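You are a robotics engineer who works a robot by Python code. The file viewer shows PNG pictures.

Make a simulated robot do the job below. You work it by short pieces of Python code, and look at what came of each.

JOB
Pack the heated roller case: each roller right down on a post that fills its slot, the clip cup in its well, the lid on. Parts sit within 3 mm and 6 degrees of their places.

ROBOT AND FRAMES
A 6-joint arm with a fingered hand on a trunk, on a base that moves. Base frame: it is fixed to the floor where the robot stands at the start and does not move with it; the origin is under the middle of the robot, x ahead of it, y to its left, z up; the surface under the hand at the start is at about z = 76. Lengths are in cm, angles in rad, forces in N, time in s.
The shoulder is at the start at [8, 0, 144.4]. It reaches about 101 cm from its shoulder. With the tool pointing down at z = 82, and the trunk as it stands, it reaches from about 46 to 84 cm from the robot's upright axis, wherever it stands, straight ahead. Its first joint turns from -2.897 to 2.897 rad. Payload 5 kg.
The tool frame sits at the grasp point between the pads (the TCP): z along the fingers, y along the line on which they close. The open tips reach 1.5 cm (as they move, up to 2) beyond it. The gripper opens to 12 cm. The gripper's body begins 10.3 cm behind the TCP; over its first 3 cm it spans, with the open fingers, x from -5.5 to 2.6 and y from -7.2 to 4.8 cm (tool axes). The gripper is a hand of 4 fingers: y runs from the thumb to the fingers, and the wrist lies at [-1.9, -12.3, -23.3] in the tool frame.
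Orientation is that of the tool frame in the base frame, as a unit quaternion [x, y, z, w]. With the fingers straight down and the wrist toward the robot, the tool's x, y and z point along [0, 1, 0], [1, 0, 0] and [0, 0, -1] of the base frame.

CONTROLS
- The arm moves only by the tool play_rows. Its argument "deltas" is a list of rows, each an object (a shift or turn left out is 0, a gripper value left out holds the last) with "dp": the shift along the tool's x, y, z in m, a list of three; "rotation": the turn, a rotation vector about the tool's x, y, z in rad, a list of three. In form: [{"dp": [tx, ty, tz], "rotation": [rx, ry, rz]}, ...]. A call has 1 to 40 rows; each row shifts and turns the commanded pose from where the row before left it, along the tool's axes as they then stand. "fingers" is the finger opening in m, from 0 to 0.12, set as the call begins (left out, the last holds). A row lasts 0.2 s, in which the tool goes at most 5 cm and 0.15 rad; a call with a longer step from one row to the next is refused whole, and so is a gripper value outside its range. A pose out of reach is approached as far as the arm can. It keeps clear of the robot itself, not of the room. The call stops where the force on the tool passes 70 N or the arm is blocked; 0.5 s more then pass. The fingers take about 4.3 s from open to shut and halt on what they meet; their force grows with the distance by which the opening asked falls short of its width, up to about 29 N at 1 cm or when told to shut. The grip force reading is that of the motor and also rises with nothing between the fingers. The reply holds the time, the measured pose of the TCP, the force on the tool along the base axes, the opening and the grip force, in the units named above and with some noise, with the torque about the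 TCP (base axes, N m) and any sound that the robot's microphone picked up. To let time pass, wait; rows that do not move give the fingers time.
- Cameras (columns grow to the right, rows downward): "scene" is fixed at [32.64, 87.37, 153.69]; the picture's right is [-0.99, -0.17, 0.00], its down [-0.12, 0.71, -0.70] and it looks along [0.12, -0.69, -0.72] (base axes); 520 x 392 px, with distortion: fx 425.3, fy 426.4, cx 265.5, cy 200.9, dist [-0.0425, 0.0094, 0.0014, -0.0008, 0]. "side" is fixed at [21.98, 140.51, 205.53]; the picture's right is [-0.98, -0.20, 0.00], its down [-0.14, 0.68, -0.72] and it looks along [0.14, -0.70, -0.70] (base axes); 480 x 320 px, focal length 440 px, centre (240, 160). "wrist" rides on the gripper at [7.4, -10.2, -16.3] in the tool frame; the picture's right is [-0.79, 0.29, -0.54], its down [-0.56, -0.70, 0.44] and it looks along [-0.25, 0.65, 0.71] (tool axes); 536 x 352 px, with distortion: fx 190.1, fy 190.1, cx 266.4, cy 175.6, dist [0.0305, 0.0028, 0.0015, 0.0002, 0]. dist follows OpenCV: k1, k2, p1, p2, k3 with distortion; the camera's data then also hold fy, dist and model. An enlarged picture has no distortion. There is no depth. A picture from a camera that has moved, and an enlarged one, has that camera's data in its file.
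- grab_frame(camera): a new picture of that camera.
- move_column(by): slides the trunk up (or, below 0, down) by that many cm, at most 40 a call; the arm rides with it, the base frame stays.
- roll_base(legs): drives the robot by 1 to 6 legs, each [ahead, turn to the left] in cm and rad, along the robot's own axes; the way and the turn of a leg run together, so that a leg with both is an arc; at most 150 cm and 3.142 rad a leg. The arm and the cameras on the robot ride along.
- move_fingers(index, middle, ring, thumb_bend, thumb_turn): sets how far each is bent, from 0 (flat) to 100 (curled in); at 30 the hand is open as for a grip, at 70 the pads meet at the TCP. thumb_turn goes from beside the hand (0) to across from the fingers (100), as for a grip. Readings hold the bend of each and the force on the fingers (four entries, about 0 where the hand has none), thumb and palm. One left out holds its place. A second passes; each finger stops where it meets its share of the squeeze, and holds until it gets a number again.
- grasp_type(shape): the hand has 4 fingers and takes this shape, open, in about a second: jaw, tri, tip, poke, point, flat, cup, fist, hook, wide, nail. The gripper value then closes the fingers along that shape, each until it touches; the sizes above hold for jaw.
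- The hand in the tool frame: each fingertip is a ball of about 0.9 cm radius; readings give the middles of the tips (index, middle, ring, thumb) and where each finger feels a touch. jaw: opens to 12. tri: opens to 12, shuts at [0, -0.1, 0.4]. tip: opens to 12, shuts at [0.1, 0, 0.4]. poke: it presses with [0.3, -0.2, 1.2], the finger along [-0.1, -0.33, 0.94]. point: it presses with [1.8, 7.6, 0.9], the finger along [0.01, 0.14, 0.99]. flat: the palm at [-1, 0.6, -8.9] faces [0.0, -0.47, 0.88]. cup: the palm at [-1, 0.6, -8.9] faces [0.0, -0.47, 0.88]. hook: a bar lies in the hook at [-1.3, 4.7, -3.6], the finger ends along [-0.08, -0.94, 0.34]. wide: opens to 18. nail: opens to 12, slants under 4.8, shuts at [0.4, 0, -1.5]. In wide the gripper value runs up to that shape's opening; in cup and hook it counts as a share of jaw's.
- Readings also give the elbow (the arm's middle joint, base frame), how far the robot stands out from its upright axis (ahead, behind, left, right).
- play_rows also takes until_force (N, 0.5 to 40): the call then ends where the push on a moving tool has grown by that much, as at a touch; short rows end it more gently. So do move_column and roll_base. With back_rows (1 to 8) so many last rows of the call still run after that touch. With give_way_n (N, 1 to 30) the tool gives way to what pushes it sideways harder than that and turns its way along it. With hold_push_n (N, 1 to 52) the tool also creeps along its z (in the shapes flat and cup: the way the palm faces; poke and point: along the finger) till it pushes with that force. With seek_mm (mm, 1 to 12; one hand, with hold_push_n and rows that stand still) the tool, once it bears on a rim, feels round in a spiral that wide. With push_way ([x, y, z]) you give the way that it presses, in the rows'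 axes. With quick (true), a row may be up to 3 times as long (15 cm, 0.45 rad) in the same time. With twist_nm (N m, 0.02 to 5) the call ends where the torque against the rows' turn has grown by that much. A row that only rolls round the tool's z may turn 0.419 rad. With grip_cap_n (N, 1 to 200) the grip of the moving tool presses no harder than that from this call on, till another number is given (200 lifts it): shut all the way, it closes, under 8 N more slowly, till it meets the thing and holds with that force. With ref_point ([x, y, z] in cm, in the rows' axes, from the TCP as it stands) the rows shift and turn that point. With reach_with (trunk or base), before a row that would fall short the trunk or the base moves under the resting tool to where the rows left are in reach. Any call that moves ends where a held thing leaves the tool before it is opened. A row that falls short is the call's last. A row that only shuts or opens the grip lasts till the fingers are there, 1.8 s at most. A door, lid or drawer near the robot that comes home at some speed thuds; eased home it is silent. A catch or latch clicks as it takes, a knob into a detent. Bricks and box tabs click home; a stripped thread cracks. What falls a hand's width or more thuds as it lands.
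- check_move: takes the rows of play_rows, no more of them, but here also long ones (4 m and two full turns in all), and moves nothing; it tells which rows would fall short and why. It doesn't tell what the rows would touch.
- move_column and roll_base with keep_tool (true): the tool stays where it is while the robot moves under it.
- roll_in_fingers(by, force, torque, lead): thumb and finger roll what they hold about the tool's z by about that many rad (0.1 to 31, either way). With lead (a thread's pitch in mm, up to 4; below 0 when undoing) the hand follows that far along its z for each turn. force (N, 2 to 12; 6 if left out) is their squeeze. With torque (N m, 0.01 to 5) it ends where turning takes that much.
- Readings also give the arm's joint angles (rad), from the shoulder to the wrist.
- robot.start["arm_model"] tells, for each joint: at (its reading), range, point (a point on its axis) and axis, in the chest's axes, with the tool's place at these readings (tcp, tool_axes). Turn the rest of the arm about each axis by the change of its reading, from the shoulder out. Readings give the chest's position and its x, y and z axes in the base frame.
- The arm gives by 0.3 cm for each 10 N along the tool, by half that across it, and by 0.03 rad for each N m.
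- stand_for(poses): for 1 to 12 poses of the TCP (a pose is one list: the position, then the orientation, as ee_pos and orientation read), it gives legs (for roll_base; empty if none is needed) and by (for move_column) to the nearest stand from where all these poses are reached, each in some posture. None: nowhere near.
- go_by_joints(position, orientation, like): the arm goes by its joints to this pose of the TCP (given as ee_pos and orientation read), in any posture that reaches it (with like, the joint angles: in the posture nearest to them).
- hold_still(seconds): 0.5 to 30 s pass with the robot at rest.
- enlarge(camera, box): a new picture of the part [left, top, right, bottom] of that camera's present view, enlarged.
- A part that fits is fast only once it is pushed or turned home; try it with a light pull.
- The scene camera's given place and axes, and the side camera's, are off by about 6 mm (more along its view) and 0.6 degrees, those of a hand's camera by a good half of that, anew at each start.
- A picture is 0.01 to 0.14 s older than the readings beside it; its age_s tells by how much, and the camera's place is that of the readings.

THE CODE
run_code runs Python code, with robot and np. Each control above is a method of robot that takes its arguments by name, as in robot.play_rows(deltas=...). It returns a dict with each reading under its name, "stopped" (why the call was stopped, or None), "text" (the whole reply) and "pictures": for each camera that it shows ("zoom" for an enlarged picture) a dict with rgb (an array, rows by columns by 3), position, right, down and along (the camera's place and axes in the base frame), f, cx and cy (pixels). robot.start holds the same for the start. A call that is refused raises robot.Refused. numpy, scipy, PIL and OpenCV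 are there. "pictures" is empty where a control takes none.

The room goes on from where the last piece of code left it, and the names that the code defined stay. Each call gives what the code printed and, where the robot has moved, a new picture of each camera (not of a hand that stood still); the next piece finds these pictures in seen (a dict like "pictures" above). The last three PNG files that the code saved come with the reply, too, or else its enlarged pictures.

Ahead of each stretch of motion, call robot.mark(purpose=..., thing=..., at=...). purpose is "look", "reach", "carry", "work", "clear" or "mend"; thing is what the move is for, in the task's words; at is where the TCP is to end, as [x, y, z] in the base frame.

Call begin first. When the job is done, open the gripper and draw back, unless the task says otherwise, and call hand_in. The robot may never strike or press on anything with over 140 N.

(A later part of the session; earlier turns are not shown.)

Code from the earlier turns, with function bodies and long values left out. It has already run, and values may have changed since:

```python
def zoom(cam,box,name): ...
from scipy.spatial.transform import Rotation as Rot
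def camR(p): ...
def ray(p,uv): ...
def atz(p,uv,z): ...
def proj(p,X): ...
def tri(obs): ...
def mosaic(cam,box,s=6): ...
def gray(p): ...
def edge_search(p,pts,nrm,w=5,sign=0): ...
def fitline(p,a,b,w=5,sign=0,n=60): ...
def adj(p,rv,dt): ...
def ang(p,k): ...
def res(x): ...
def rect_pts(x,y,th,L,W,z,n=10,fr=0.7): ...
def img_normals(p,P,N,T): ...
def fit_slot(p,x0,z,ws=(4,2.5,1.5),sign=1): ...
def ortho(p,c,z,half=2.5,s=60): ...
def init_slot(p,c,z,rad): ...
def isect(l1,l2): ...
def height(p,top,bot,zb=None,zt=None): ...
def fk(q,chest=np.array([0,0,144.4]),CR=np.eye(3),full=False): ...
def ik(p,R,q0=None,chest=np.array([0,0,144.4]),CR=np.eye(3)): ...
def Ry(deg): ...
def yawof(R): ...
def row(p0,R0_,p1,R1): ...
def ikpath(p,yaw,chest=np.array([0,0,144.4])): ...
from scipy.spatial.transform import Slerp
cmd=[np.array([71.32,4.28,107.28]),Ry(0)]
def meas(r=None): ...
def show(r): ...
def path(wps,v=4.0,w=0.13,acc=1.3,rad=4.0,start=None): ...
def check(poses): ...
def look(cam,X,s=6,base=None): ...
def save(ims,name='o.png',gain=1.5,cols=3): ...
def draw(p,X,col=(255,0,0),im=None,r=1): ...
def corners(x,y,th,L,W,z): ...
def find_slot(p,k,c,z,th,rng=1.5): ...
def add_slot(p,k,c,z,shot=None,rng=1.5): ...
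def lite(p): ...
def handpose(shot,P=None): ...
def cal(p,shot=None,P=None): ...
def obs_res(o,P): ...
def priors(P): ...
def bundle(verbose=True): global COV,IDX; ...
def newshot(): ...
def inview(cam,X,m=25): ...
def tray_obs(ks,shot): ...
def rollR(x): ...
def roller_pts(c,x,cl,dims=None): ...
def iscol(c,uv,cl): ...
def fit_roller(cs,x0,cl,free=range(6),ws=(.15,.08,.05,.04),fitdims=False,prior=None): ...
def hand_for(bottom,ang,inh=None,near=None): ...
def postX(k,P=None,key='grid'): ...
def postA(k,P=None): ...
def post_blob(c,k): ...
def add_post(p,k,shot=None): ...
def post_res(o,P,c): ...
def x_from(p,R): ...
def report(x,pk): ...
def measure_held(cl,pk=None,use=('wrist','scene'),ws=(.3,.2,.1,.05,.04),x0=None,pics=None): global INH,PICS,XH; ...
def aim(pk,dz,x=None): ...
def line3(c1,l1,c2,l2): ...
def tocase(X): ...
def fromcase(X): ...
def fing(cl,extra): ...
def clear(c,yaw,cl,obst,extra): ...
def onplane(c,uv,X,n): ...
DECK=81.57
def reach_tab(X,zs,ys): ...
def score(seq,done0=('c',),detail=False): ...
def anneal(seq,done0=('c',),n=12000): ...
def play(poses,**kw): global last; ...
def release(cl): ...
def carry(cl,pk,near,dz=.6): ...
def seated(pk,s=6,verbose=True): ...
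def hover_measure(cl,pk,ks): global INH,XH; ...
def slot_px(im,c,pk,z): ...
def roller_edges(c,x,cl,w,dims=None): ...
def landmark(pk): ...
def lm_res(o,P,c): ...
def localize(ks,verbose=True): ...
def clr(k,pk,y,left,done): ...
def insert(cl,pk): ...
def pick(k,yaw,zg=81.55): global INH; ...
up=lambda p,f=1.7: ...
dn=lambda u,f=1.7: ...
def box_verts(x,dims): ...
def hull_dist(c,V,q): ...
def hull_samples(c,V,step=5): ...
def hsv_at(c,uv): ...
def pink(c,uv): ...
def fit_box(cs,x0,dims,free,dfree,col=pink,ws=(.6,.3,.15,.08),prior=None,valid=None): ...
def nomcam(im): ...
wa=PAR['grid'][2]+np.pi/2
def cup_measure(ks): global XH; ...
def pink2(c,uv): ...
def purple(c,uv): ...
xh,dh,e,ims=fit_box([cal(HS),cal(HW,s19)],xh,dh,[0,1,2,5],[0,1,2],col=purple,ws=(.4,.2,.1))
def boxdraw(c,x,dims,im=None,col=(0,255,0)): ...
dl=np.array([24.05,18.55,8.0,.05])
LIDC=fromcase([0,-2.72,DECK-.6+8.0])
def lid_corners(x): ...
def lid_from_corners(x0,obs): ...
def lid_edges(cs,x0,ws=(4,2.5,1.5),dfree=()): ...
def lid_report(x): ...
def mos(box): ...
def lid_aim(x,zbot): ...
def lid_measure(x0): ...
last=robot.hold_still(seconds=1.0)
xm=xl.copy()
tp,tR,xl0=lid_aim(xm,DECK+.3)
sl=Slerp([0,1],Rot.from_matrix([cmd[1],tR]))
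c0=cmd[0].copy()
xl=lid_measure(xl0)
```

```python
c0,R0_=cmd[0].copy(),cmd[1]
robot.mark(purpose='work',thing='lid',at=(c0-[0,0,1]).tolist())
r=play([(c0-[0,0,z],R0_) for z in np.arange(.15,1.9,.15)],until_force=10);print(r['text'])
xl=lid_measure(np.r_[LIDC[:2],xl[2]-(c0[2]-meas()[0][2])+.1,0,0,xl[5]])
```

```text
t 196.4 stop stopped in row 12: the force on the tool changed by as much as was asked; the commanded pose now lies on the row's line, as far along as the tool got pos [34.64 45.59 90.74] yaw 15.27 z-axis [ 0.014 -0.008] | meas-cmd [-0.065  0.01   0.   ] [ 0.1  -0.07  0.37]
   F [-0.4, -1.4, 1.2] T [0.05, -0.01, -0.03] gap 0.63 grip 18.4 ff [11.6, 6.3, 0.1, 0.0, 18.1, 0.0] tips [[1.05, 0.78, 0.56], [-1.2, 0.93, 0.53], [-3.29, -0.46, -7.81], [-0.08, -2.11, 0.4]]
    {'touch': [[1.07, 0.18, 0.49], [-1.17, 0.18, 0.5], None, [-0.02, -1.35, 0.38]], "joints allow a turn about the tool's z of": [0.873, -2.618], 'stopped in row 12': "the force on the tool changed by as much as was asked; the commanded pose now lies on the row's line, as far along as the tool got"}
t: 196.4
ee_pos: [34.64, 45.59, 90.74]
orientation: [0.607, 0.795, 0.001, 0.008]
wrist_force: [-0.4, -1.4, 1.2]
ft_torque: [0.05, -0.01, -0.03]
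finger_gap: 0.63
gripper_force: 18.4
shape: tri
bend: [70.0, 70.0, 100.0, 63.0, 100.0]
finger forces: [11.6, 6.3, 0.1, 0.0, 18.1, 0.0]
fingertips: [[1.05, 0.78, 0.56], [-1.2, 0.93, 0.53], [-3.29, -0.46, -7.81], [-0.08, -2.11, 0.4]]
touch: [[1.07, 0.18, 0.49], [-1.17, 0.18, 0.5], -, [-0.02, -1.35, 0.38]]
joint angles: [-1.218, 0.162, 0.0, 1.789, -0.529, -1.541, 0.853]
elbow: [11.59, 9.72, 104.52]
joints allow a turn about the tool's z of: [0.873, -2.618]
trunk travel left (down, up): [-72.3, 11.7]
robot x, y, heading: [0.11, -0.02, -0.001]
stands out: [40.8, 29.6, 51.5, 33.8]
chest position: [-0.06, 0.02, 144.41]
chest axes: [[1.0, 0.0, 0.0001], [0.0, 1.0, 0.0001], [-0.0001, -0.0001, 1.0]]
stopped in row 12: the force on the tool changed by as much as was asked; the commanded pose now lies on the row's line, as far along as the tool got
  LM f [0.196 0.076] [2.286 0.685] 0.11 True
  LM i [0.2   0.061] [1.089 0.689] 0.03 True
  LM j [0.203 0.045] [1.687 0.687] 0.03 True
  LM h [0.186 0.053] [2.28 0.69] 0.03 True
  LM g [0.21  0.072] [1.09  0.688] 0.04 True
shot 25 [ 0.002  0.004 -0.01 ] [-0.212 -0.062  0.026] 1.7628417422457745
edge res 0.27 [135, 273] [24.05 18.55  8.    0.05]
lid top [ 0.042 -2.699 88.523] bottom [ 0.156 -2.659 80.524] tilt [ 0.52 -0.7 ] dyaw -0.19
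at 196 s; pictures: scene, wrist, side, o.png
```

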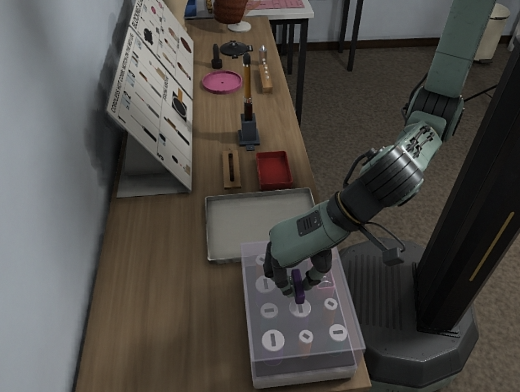

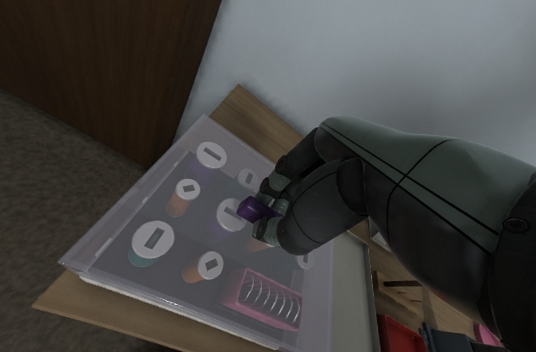

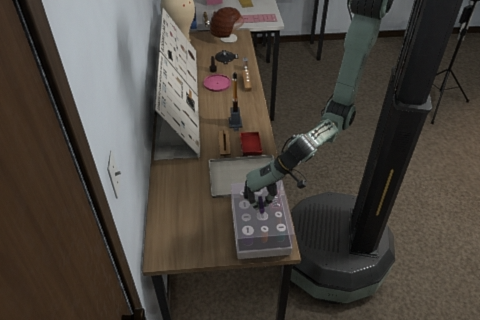

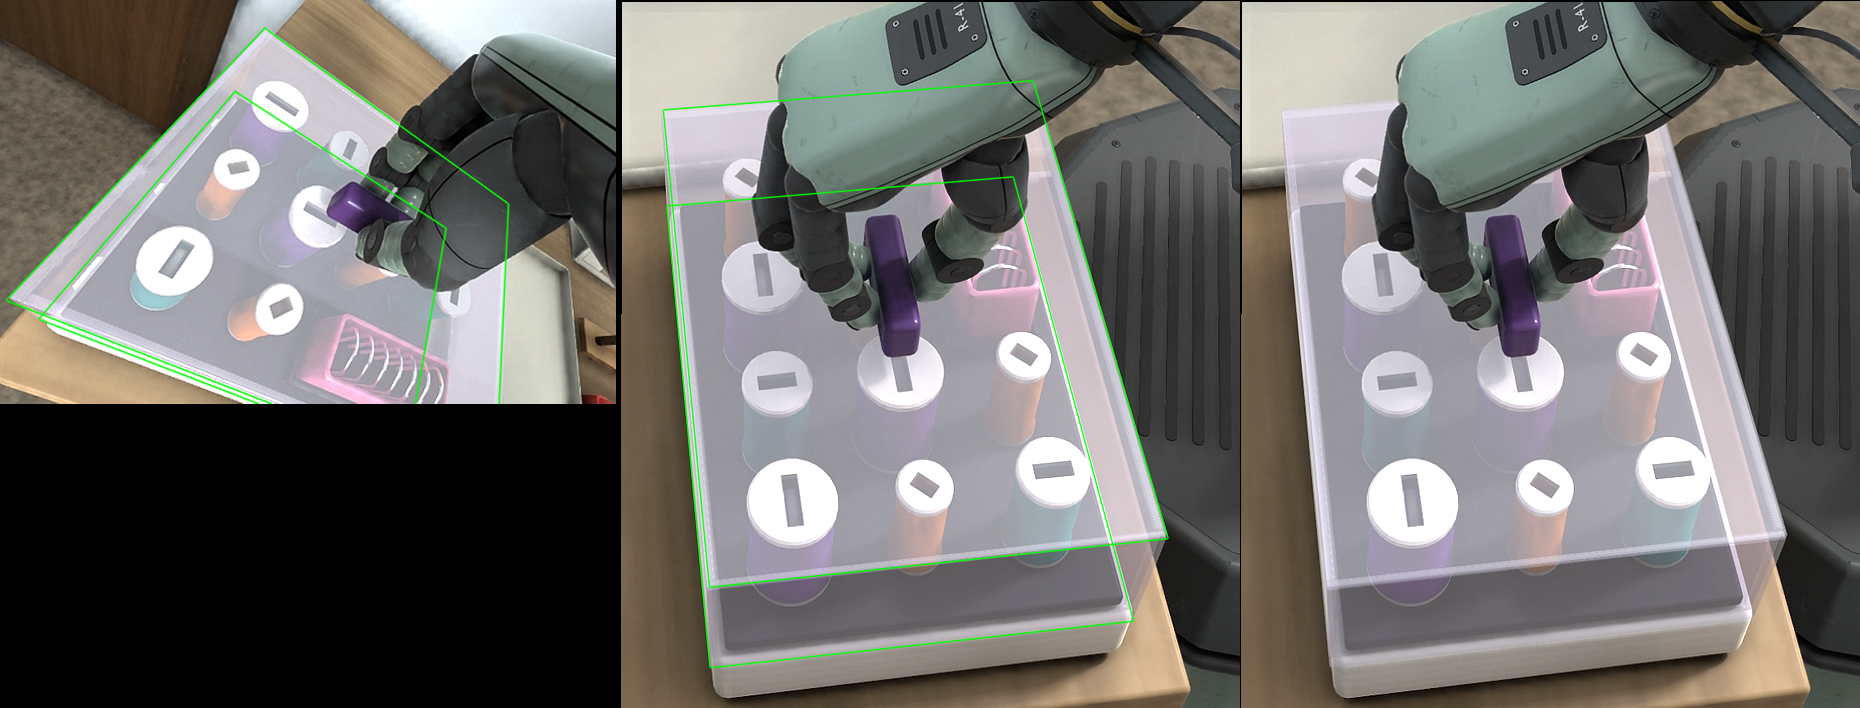

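```python
end=cmd[0]+[8,-14,14]
ps=path([(cmd[0]+[0,0,8],cmd[1]),(end,Ry(15))]);assert check(ps)
robot.mark(purpose='clear',thing='lid',at=end.tolist())
r=play([tuple(cmd)],fingers=.04)
assert max(r['finger forces'])<.6 and r['finger_gap']>3
r=play(ps)
s=localize('fijhg');p,R=meas();cw=cal(look('wrist',np.r_[LIDC[:2],85],s=1.8),s)
M5=mosaic('scene',[232,228,378,392]);M5['cx']-=.5;M5['cy']-=.5;M5['cam']='scene';gray(M5);C5=cal(M5)
x=lid_edges([cw,C5],np.r_[LIDC[:2],88.7,0,0,wa],ws=(5,3,2,1.5));lid_report(x)
save([up({'rgb':boxdraw(cw,x,dl)},1.6),up(cw,1.6)*1.8],gain=1)
save([boxdraw(C5,x,dl),C5['rgb']*1.6],'o2.png',gain=1)
```

```text
t 198.1 stop None pos [34.66 45.58 90.62] yaw 15.27 z-axis [ 0.014 -0.008] | meas-cmd [-0.045 -0.    -0.12 ] [ 0.1  -0.07  0.37]
   F [0.7, 0.3, -1.0] T [0.01, -0.04, -0.01] gap 4.15 grip 0.1 ff [0.1, 0.1, 0.1, 0.1, 0.0, 0.1] tips [[1.05, 2.87, 0.54], [-1.09, 2.89, 0.49], [-3.3, -0.77, -6.63], [-0.07, -3.1, 0.28]]
    {'mean force': [0.25, 0.01, 0.84], "joints allow a turn about the tool's z of": [0.873, -2.618]}
t 200.4 stop None pos [ 42.6   31.64 104.75] yaw 14.79 z-axis [0.005 0.004] | meas-cmd [-0.105  0.06   0.01 ] [ 0.2  -0.3  -0.21]
   F [0.5, 0.7, 0.0] T [0.01, 0.01, 0.02] gap 4.06 grip 0.0 ff [0.0, 0.0, 0.1, 0.0, 0.0, 0.1] tips [[1.05, 2.87, 0.54], [-1.09, 2.89, 0.49], [-3.3, -0.77, -6.63], [-0.02, -3.0, 0.39]]
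    {"joints allow a turn about the tool's z of": [0.349, -1.396]}
  LM f [0.025 0.376] [2.252 0.588] 0.22 False
  LM h [ 0.254 -0.012] [2.288 0.69 ] 0.05 True
shot 26 [-0.001  0.032  0.043] [-0.216  0.031 -0.026] 1.8019302903551608
edge res 0.27 [119, 476] [24.05 18.55  8.    0.05]
lid top [ 0.11  -2.58  88.769] bottom [ 0.145 -2.56  80.769] tilt [ 0.21 -0.2 ] dyaw -0.13
at 200 s; pictures: scene, wrist, side, o.png, o2.png
```

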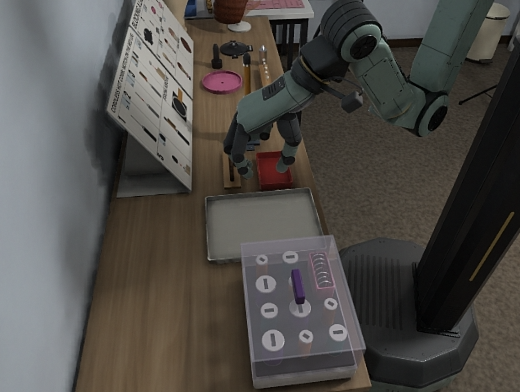

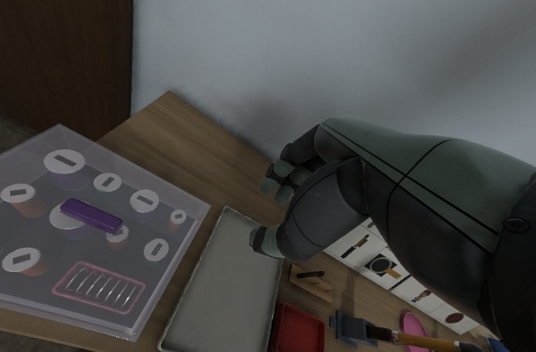

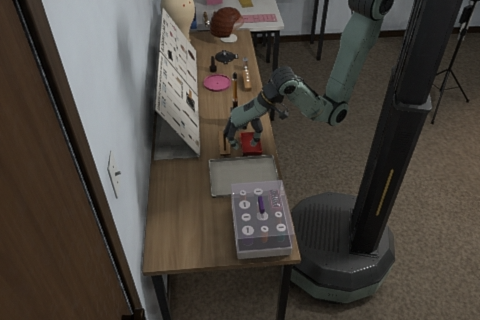

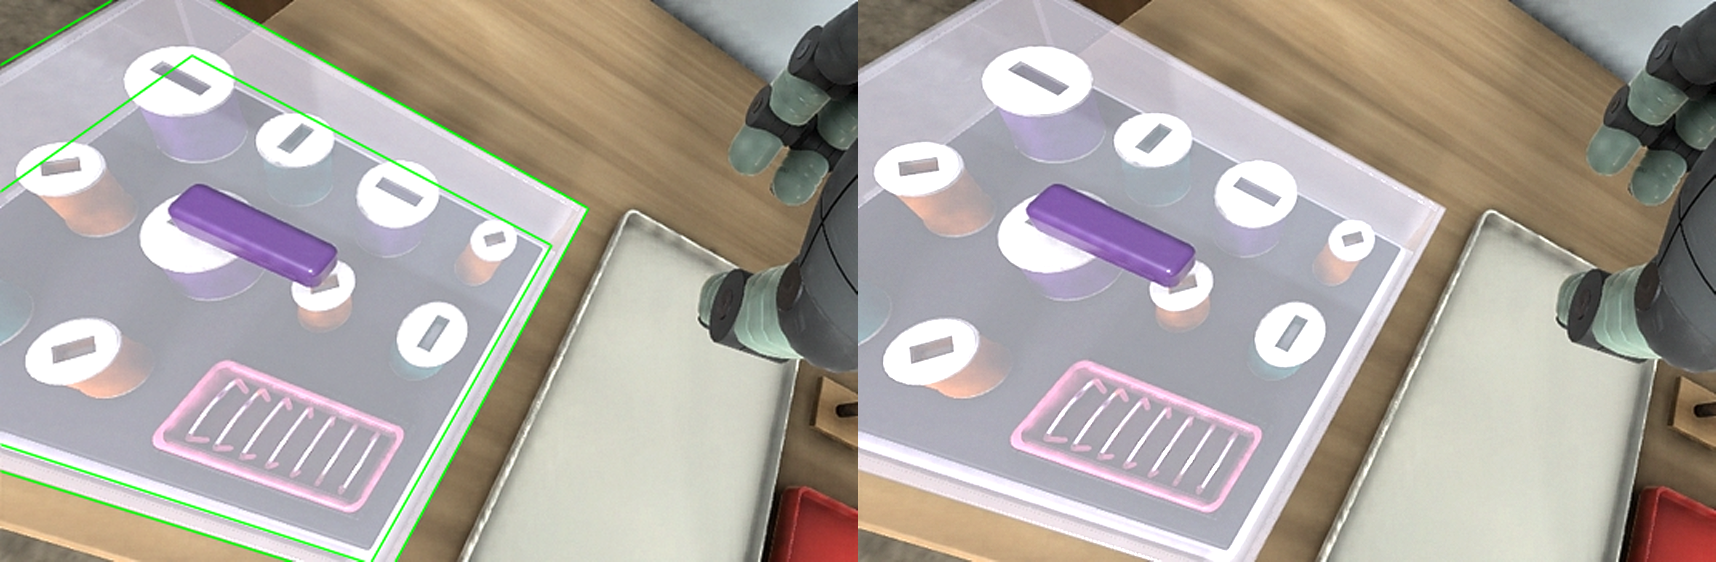

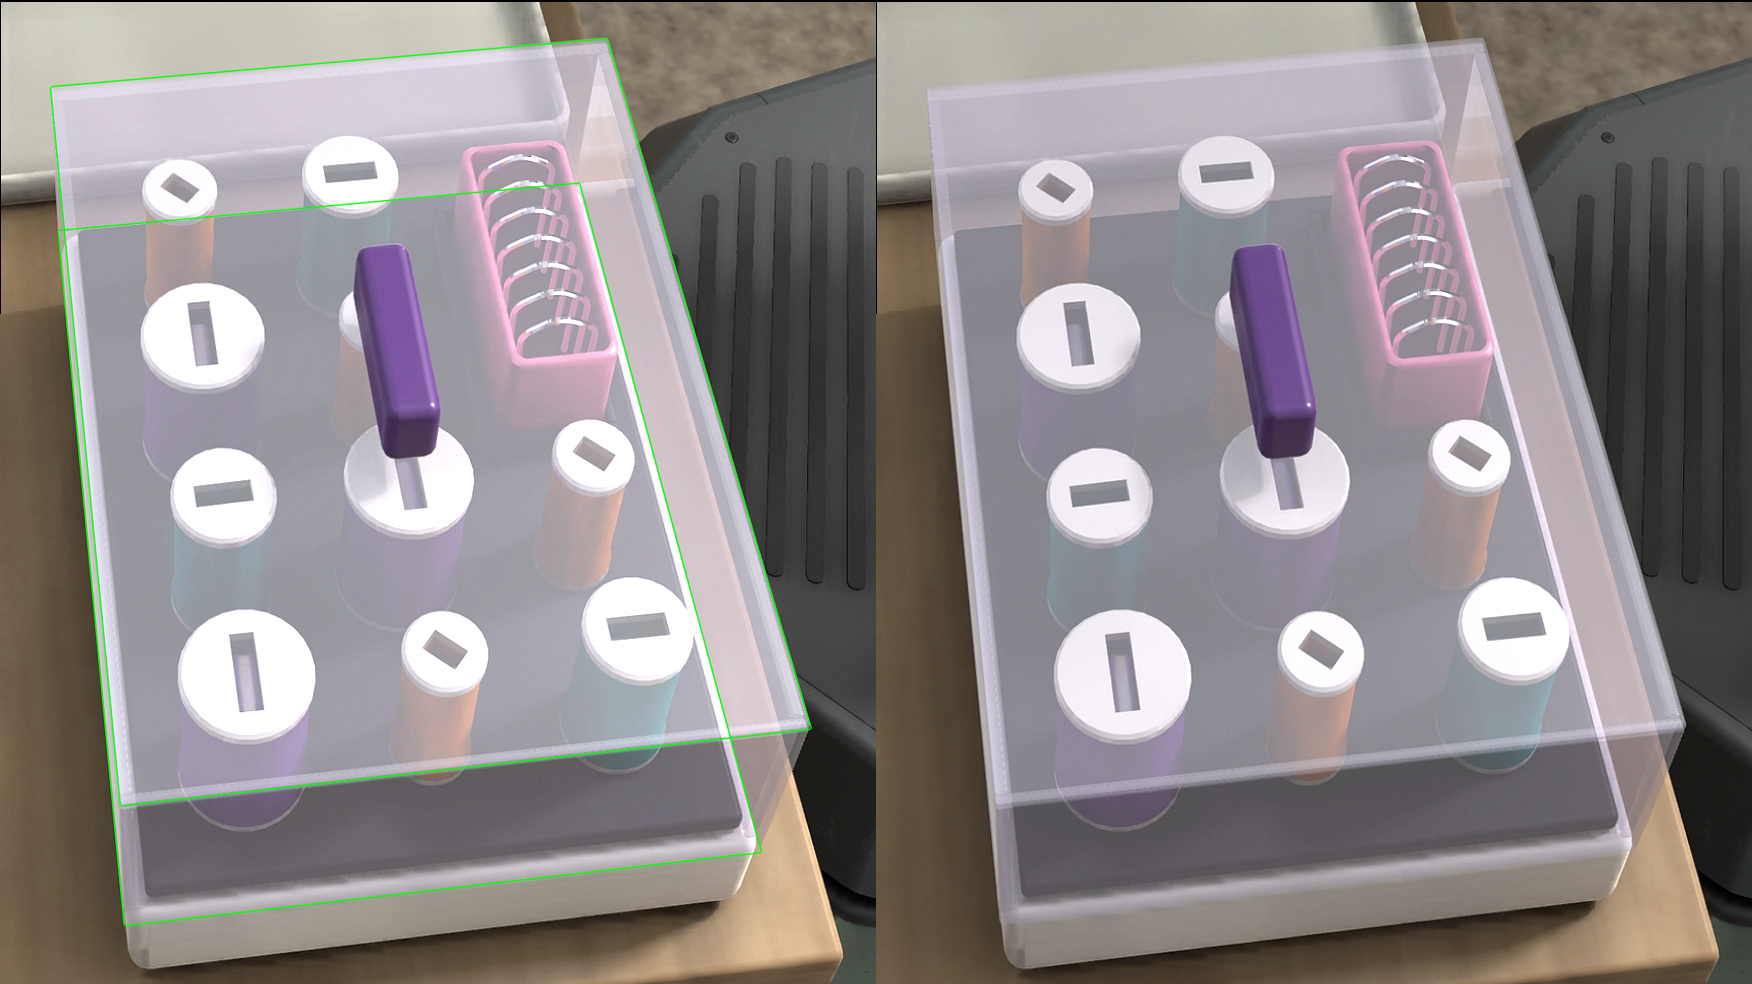

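```python
s=localize('acehg');cw=cal(look('wrist',np.r_[LIDC[:2],85],s=1.5),s)
x=lid_edges([cw,C5],x,ws=(3,2,1.5));lid_report(x)
lid_report(lid_edges([cw,C5],x,ws=(2,1.5),dfree=(0,1)))
hs=look('scene',x[:3]+[0,0,1],s=6);hw=look('wrist',x[:3]+[0,0,1],s=5)
xh2,_,e,ims=fit_box([cal(hs),cal(hw,s)],np.r_[x[:2],x[2]+2.25,0,0,wa],dh,[0,1,2,5],[],col=purple,ws=(.4,.2,.1));print('handle',tocase(xh2[:3]),np.degrees(xh2[5]-wa),e,'rise',xh2[2]-xh[2])
save([robot.start['pictures']['scene']['rgb'],robot.grab_frame(camera='scene')['pictures']['scene']['rgb']],gain=1.4)
```

```text
LM a [0.272 0.005] [1.093 0.69 ] 0.01 True
  LM c [0.257 0.005] [2.291 0.693] 0.05 True
  LM e [ 0.266 -0.001] [1.69  0.692] 0.02 True
  LM h [ 0.254 -0.012] [2.288 0.69 ] 0.04 True
shot 27 [0.014 0.042 0.006] [-0.245 -0.003 -0.008] 2.0453974678347655
edge res 0.28 [126, 477] [24.05 18.55  8.    0.05]
lid top [ 0.095 -2.596 88.737] bottom [ 0.145 -2.579 80.738] tilt [ 0.22 -0.31] dyaw -0.12
edge res 0.23 [127, 472] [24.078 18.593  8.     0.05 ]
lid top [ 0.116 -2.617 88.694] bottom [ 0.123 -2.605 80.694] tilt [ 0.09 -0.02] dyaw -0.13
handle [ 0.089 -2.672 91.272] -0.119033740093216 (np.float64(0.285), [69, 100]) rise 4.5706349541435
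at 200 s; pictures: o.png
```

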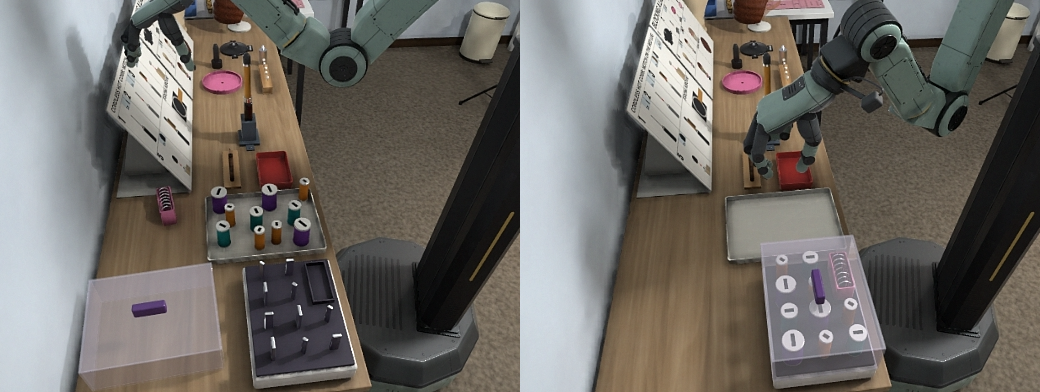

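Request:
hand_in()

```text
Handed in.
```

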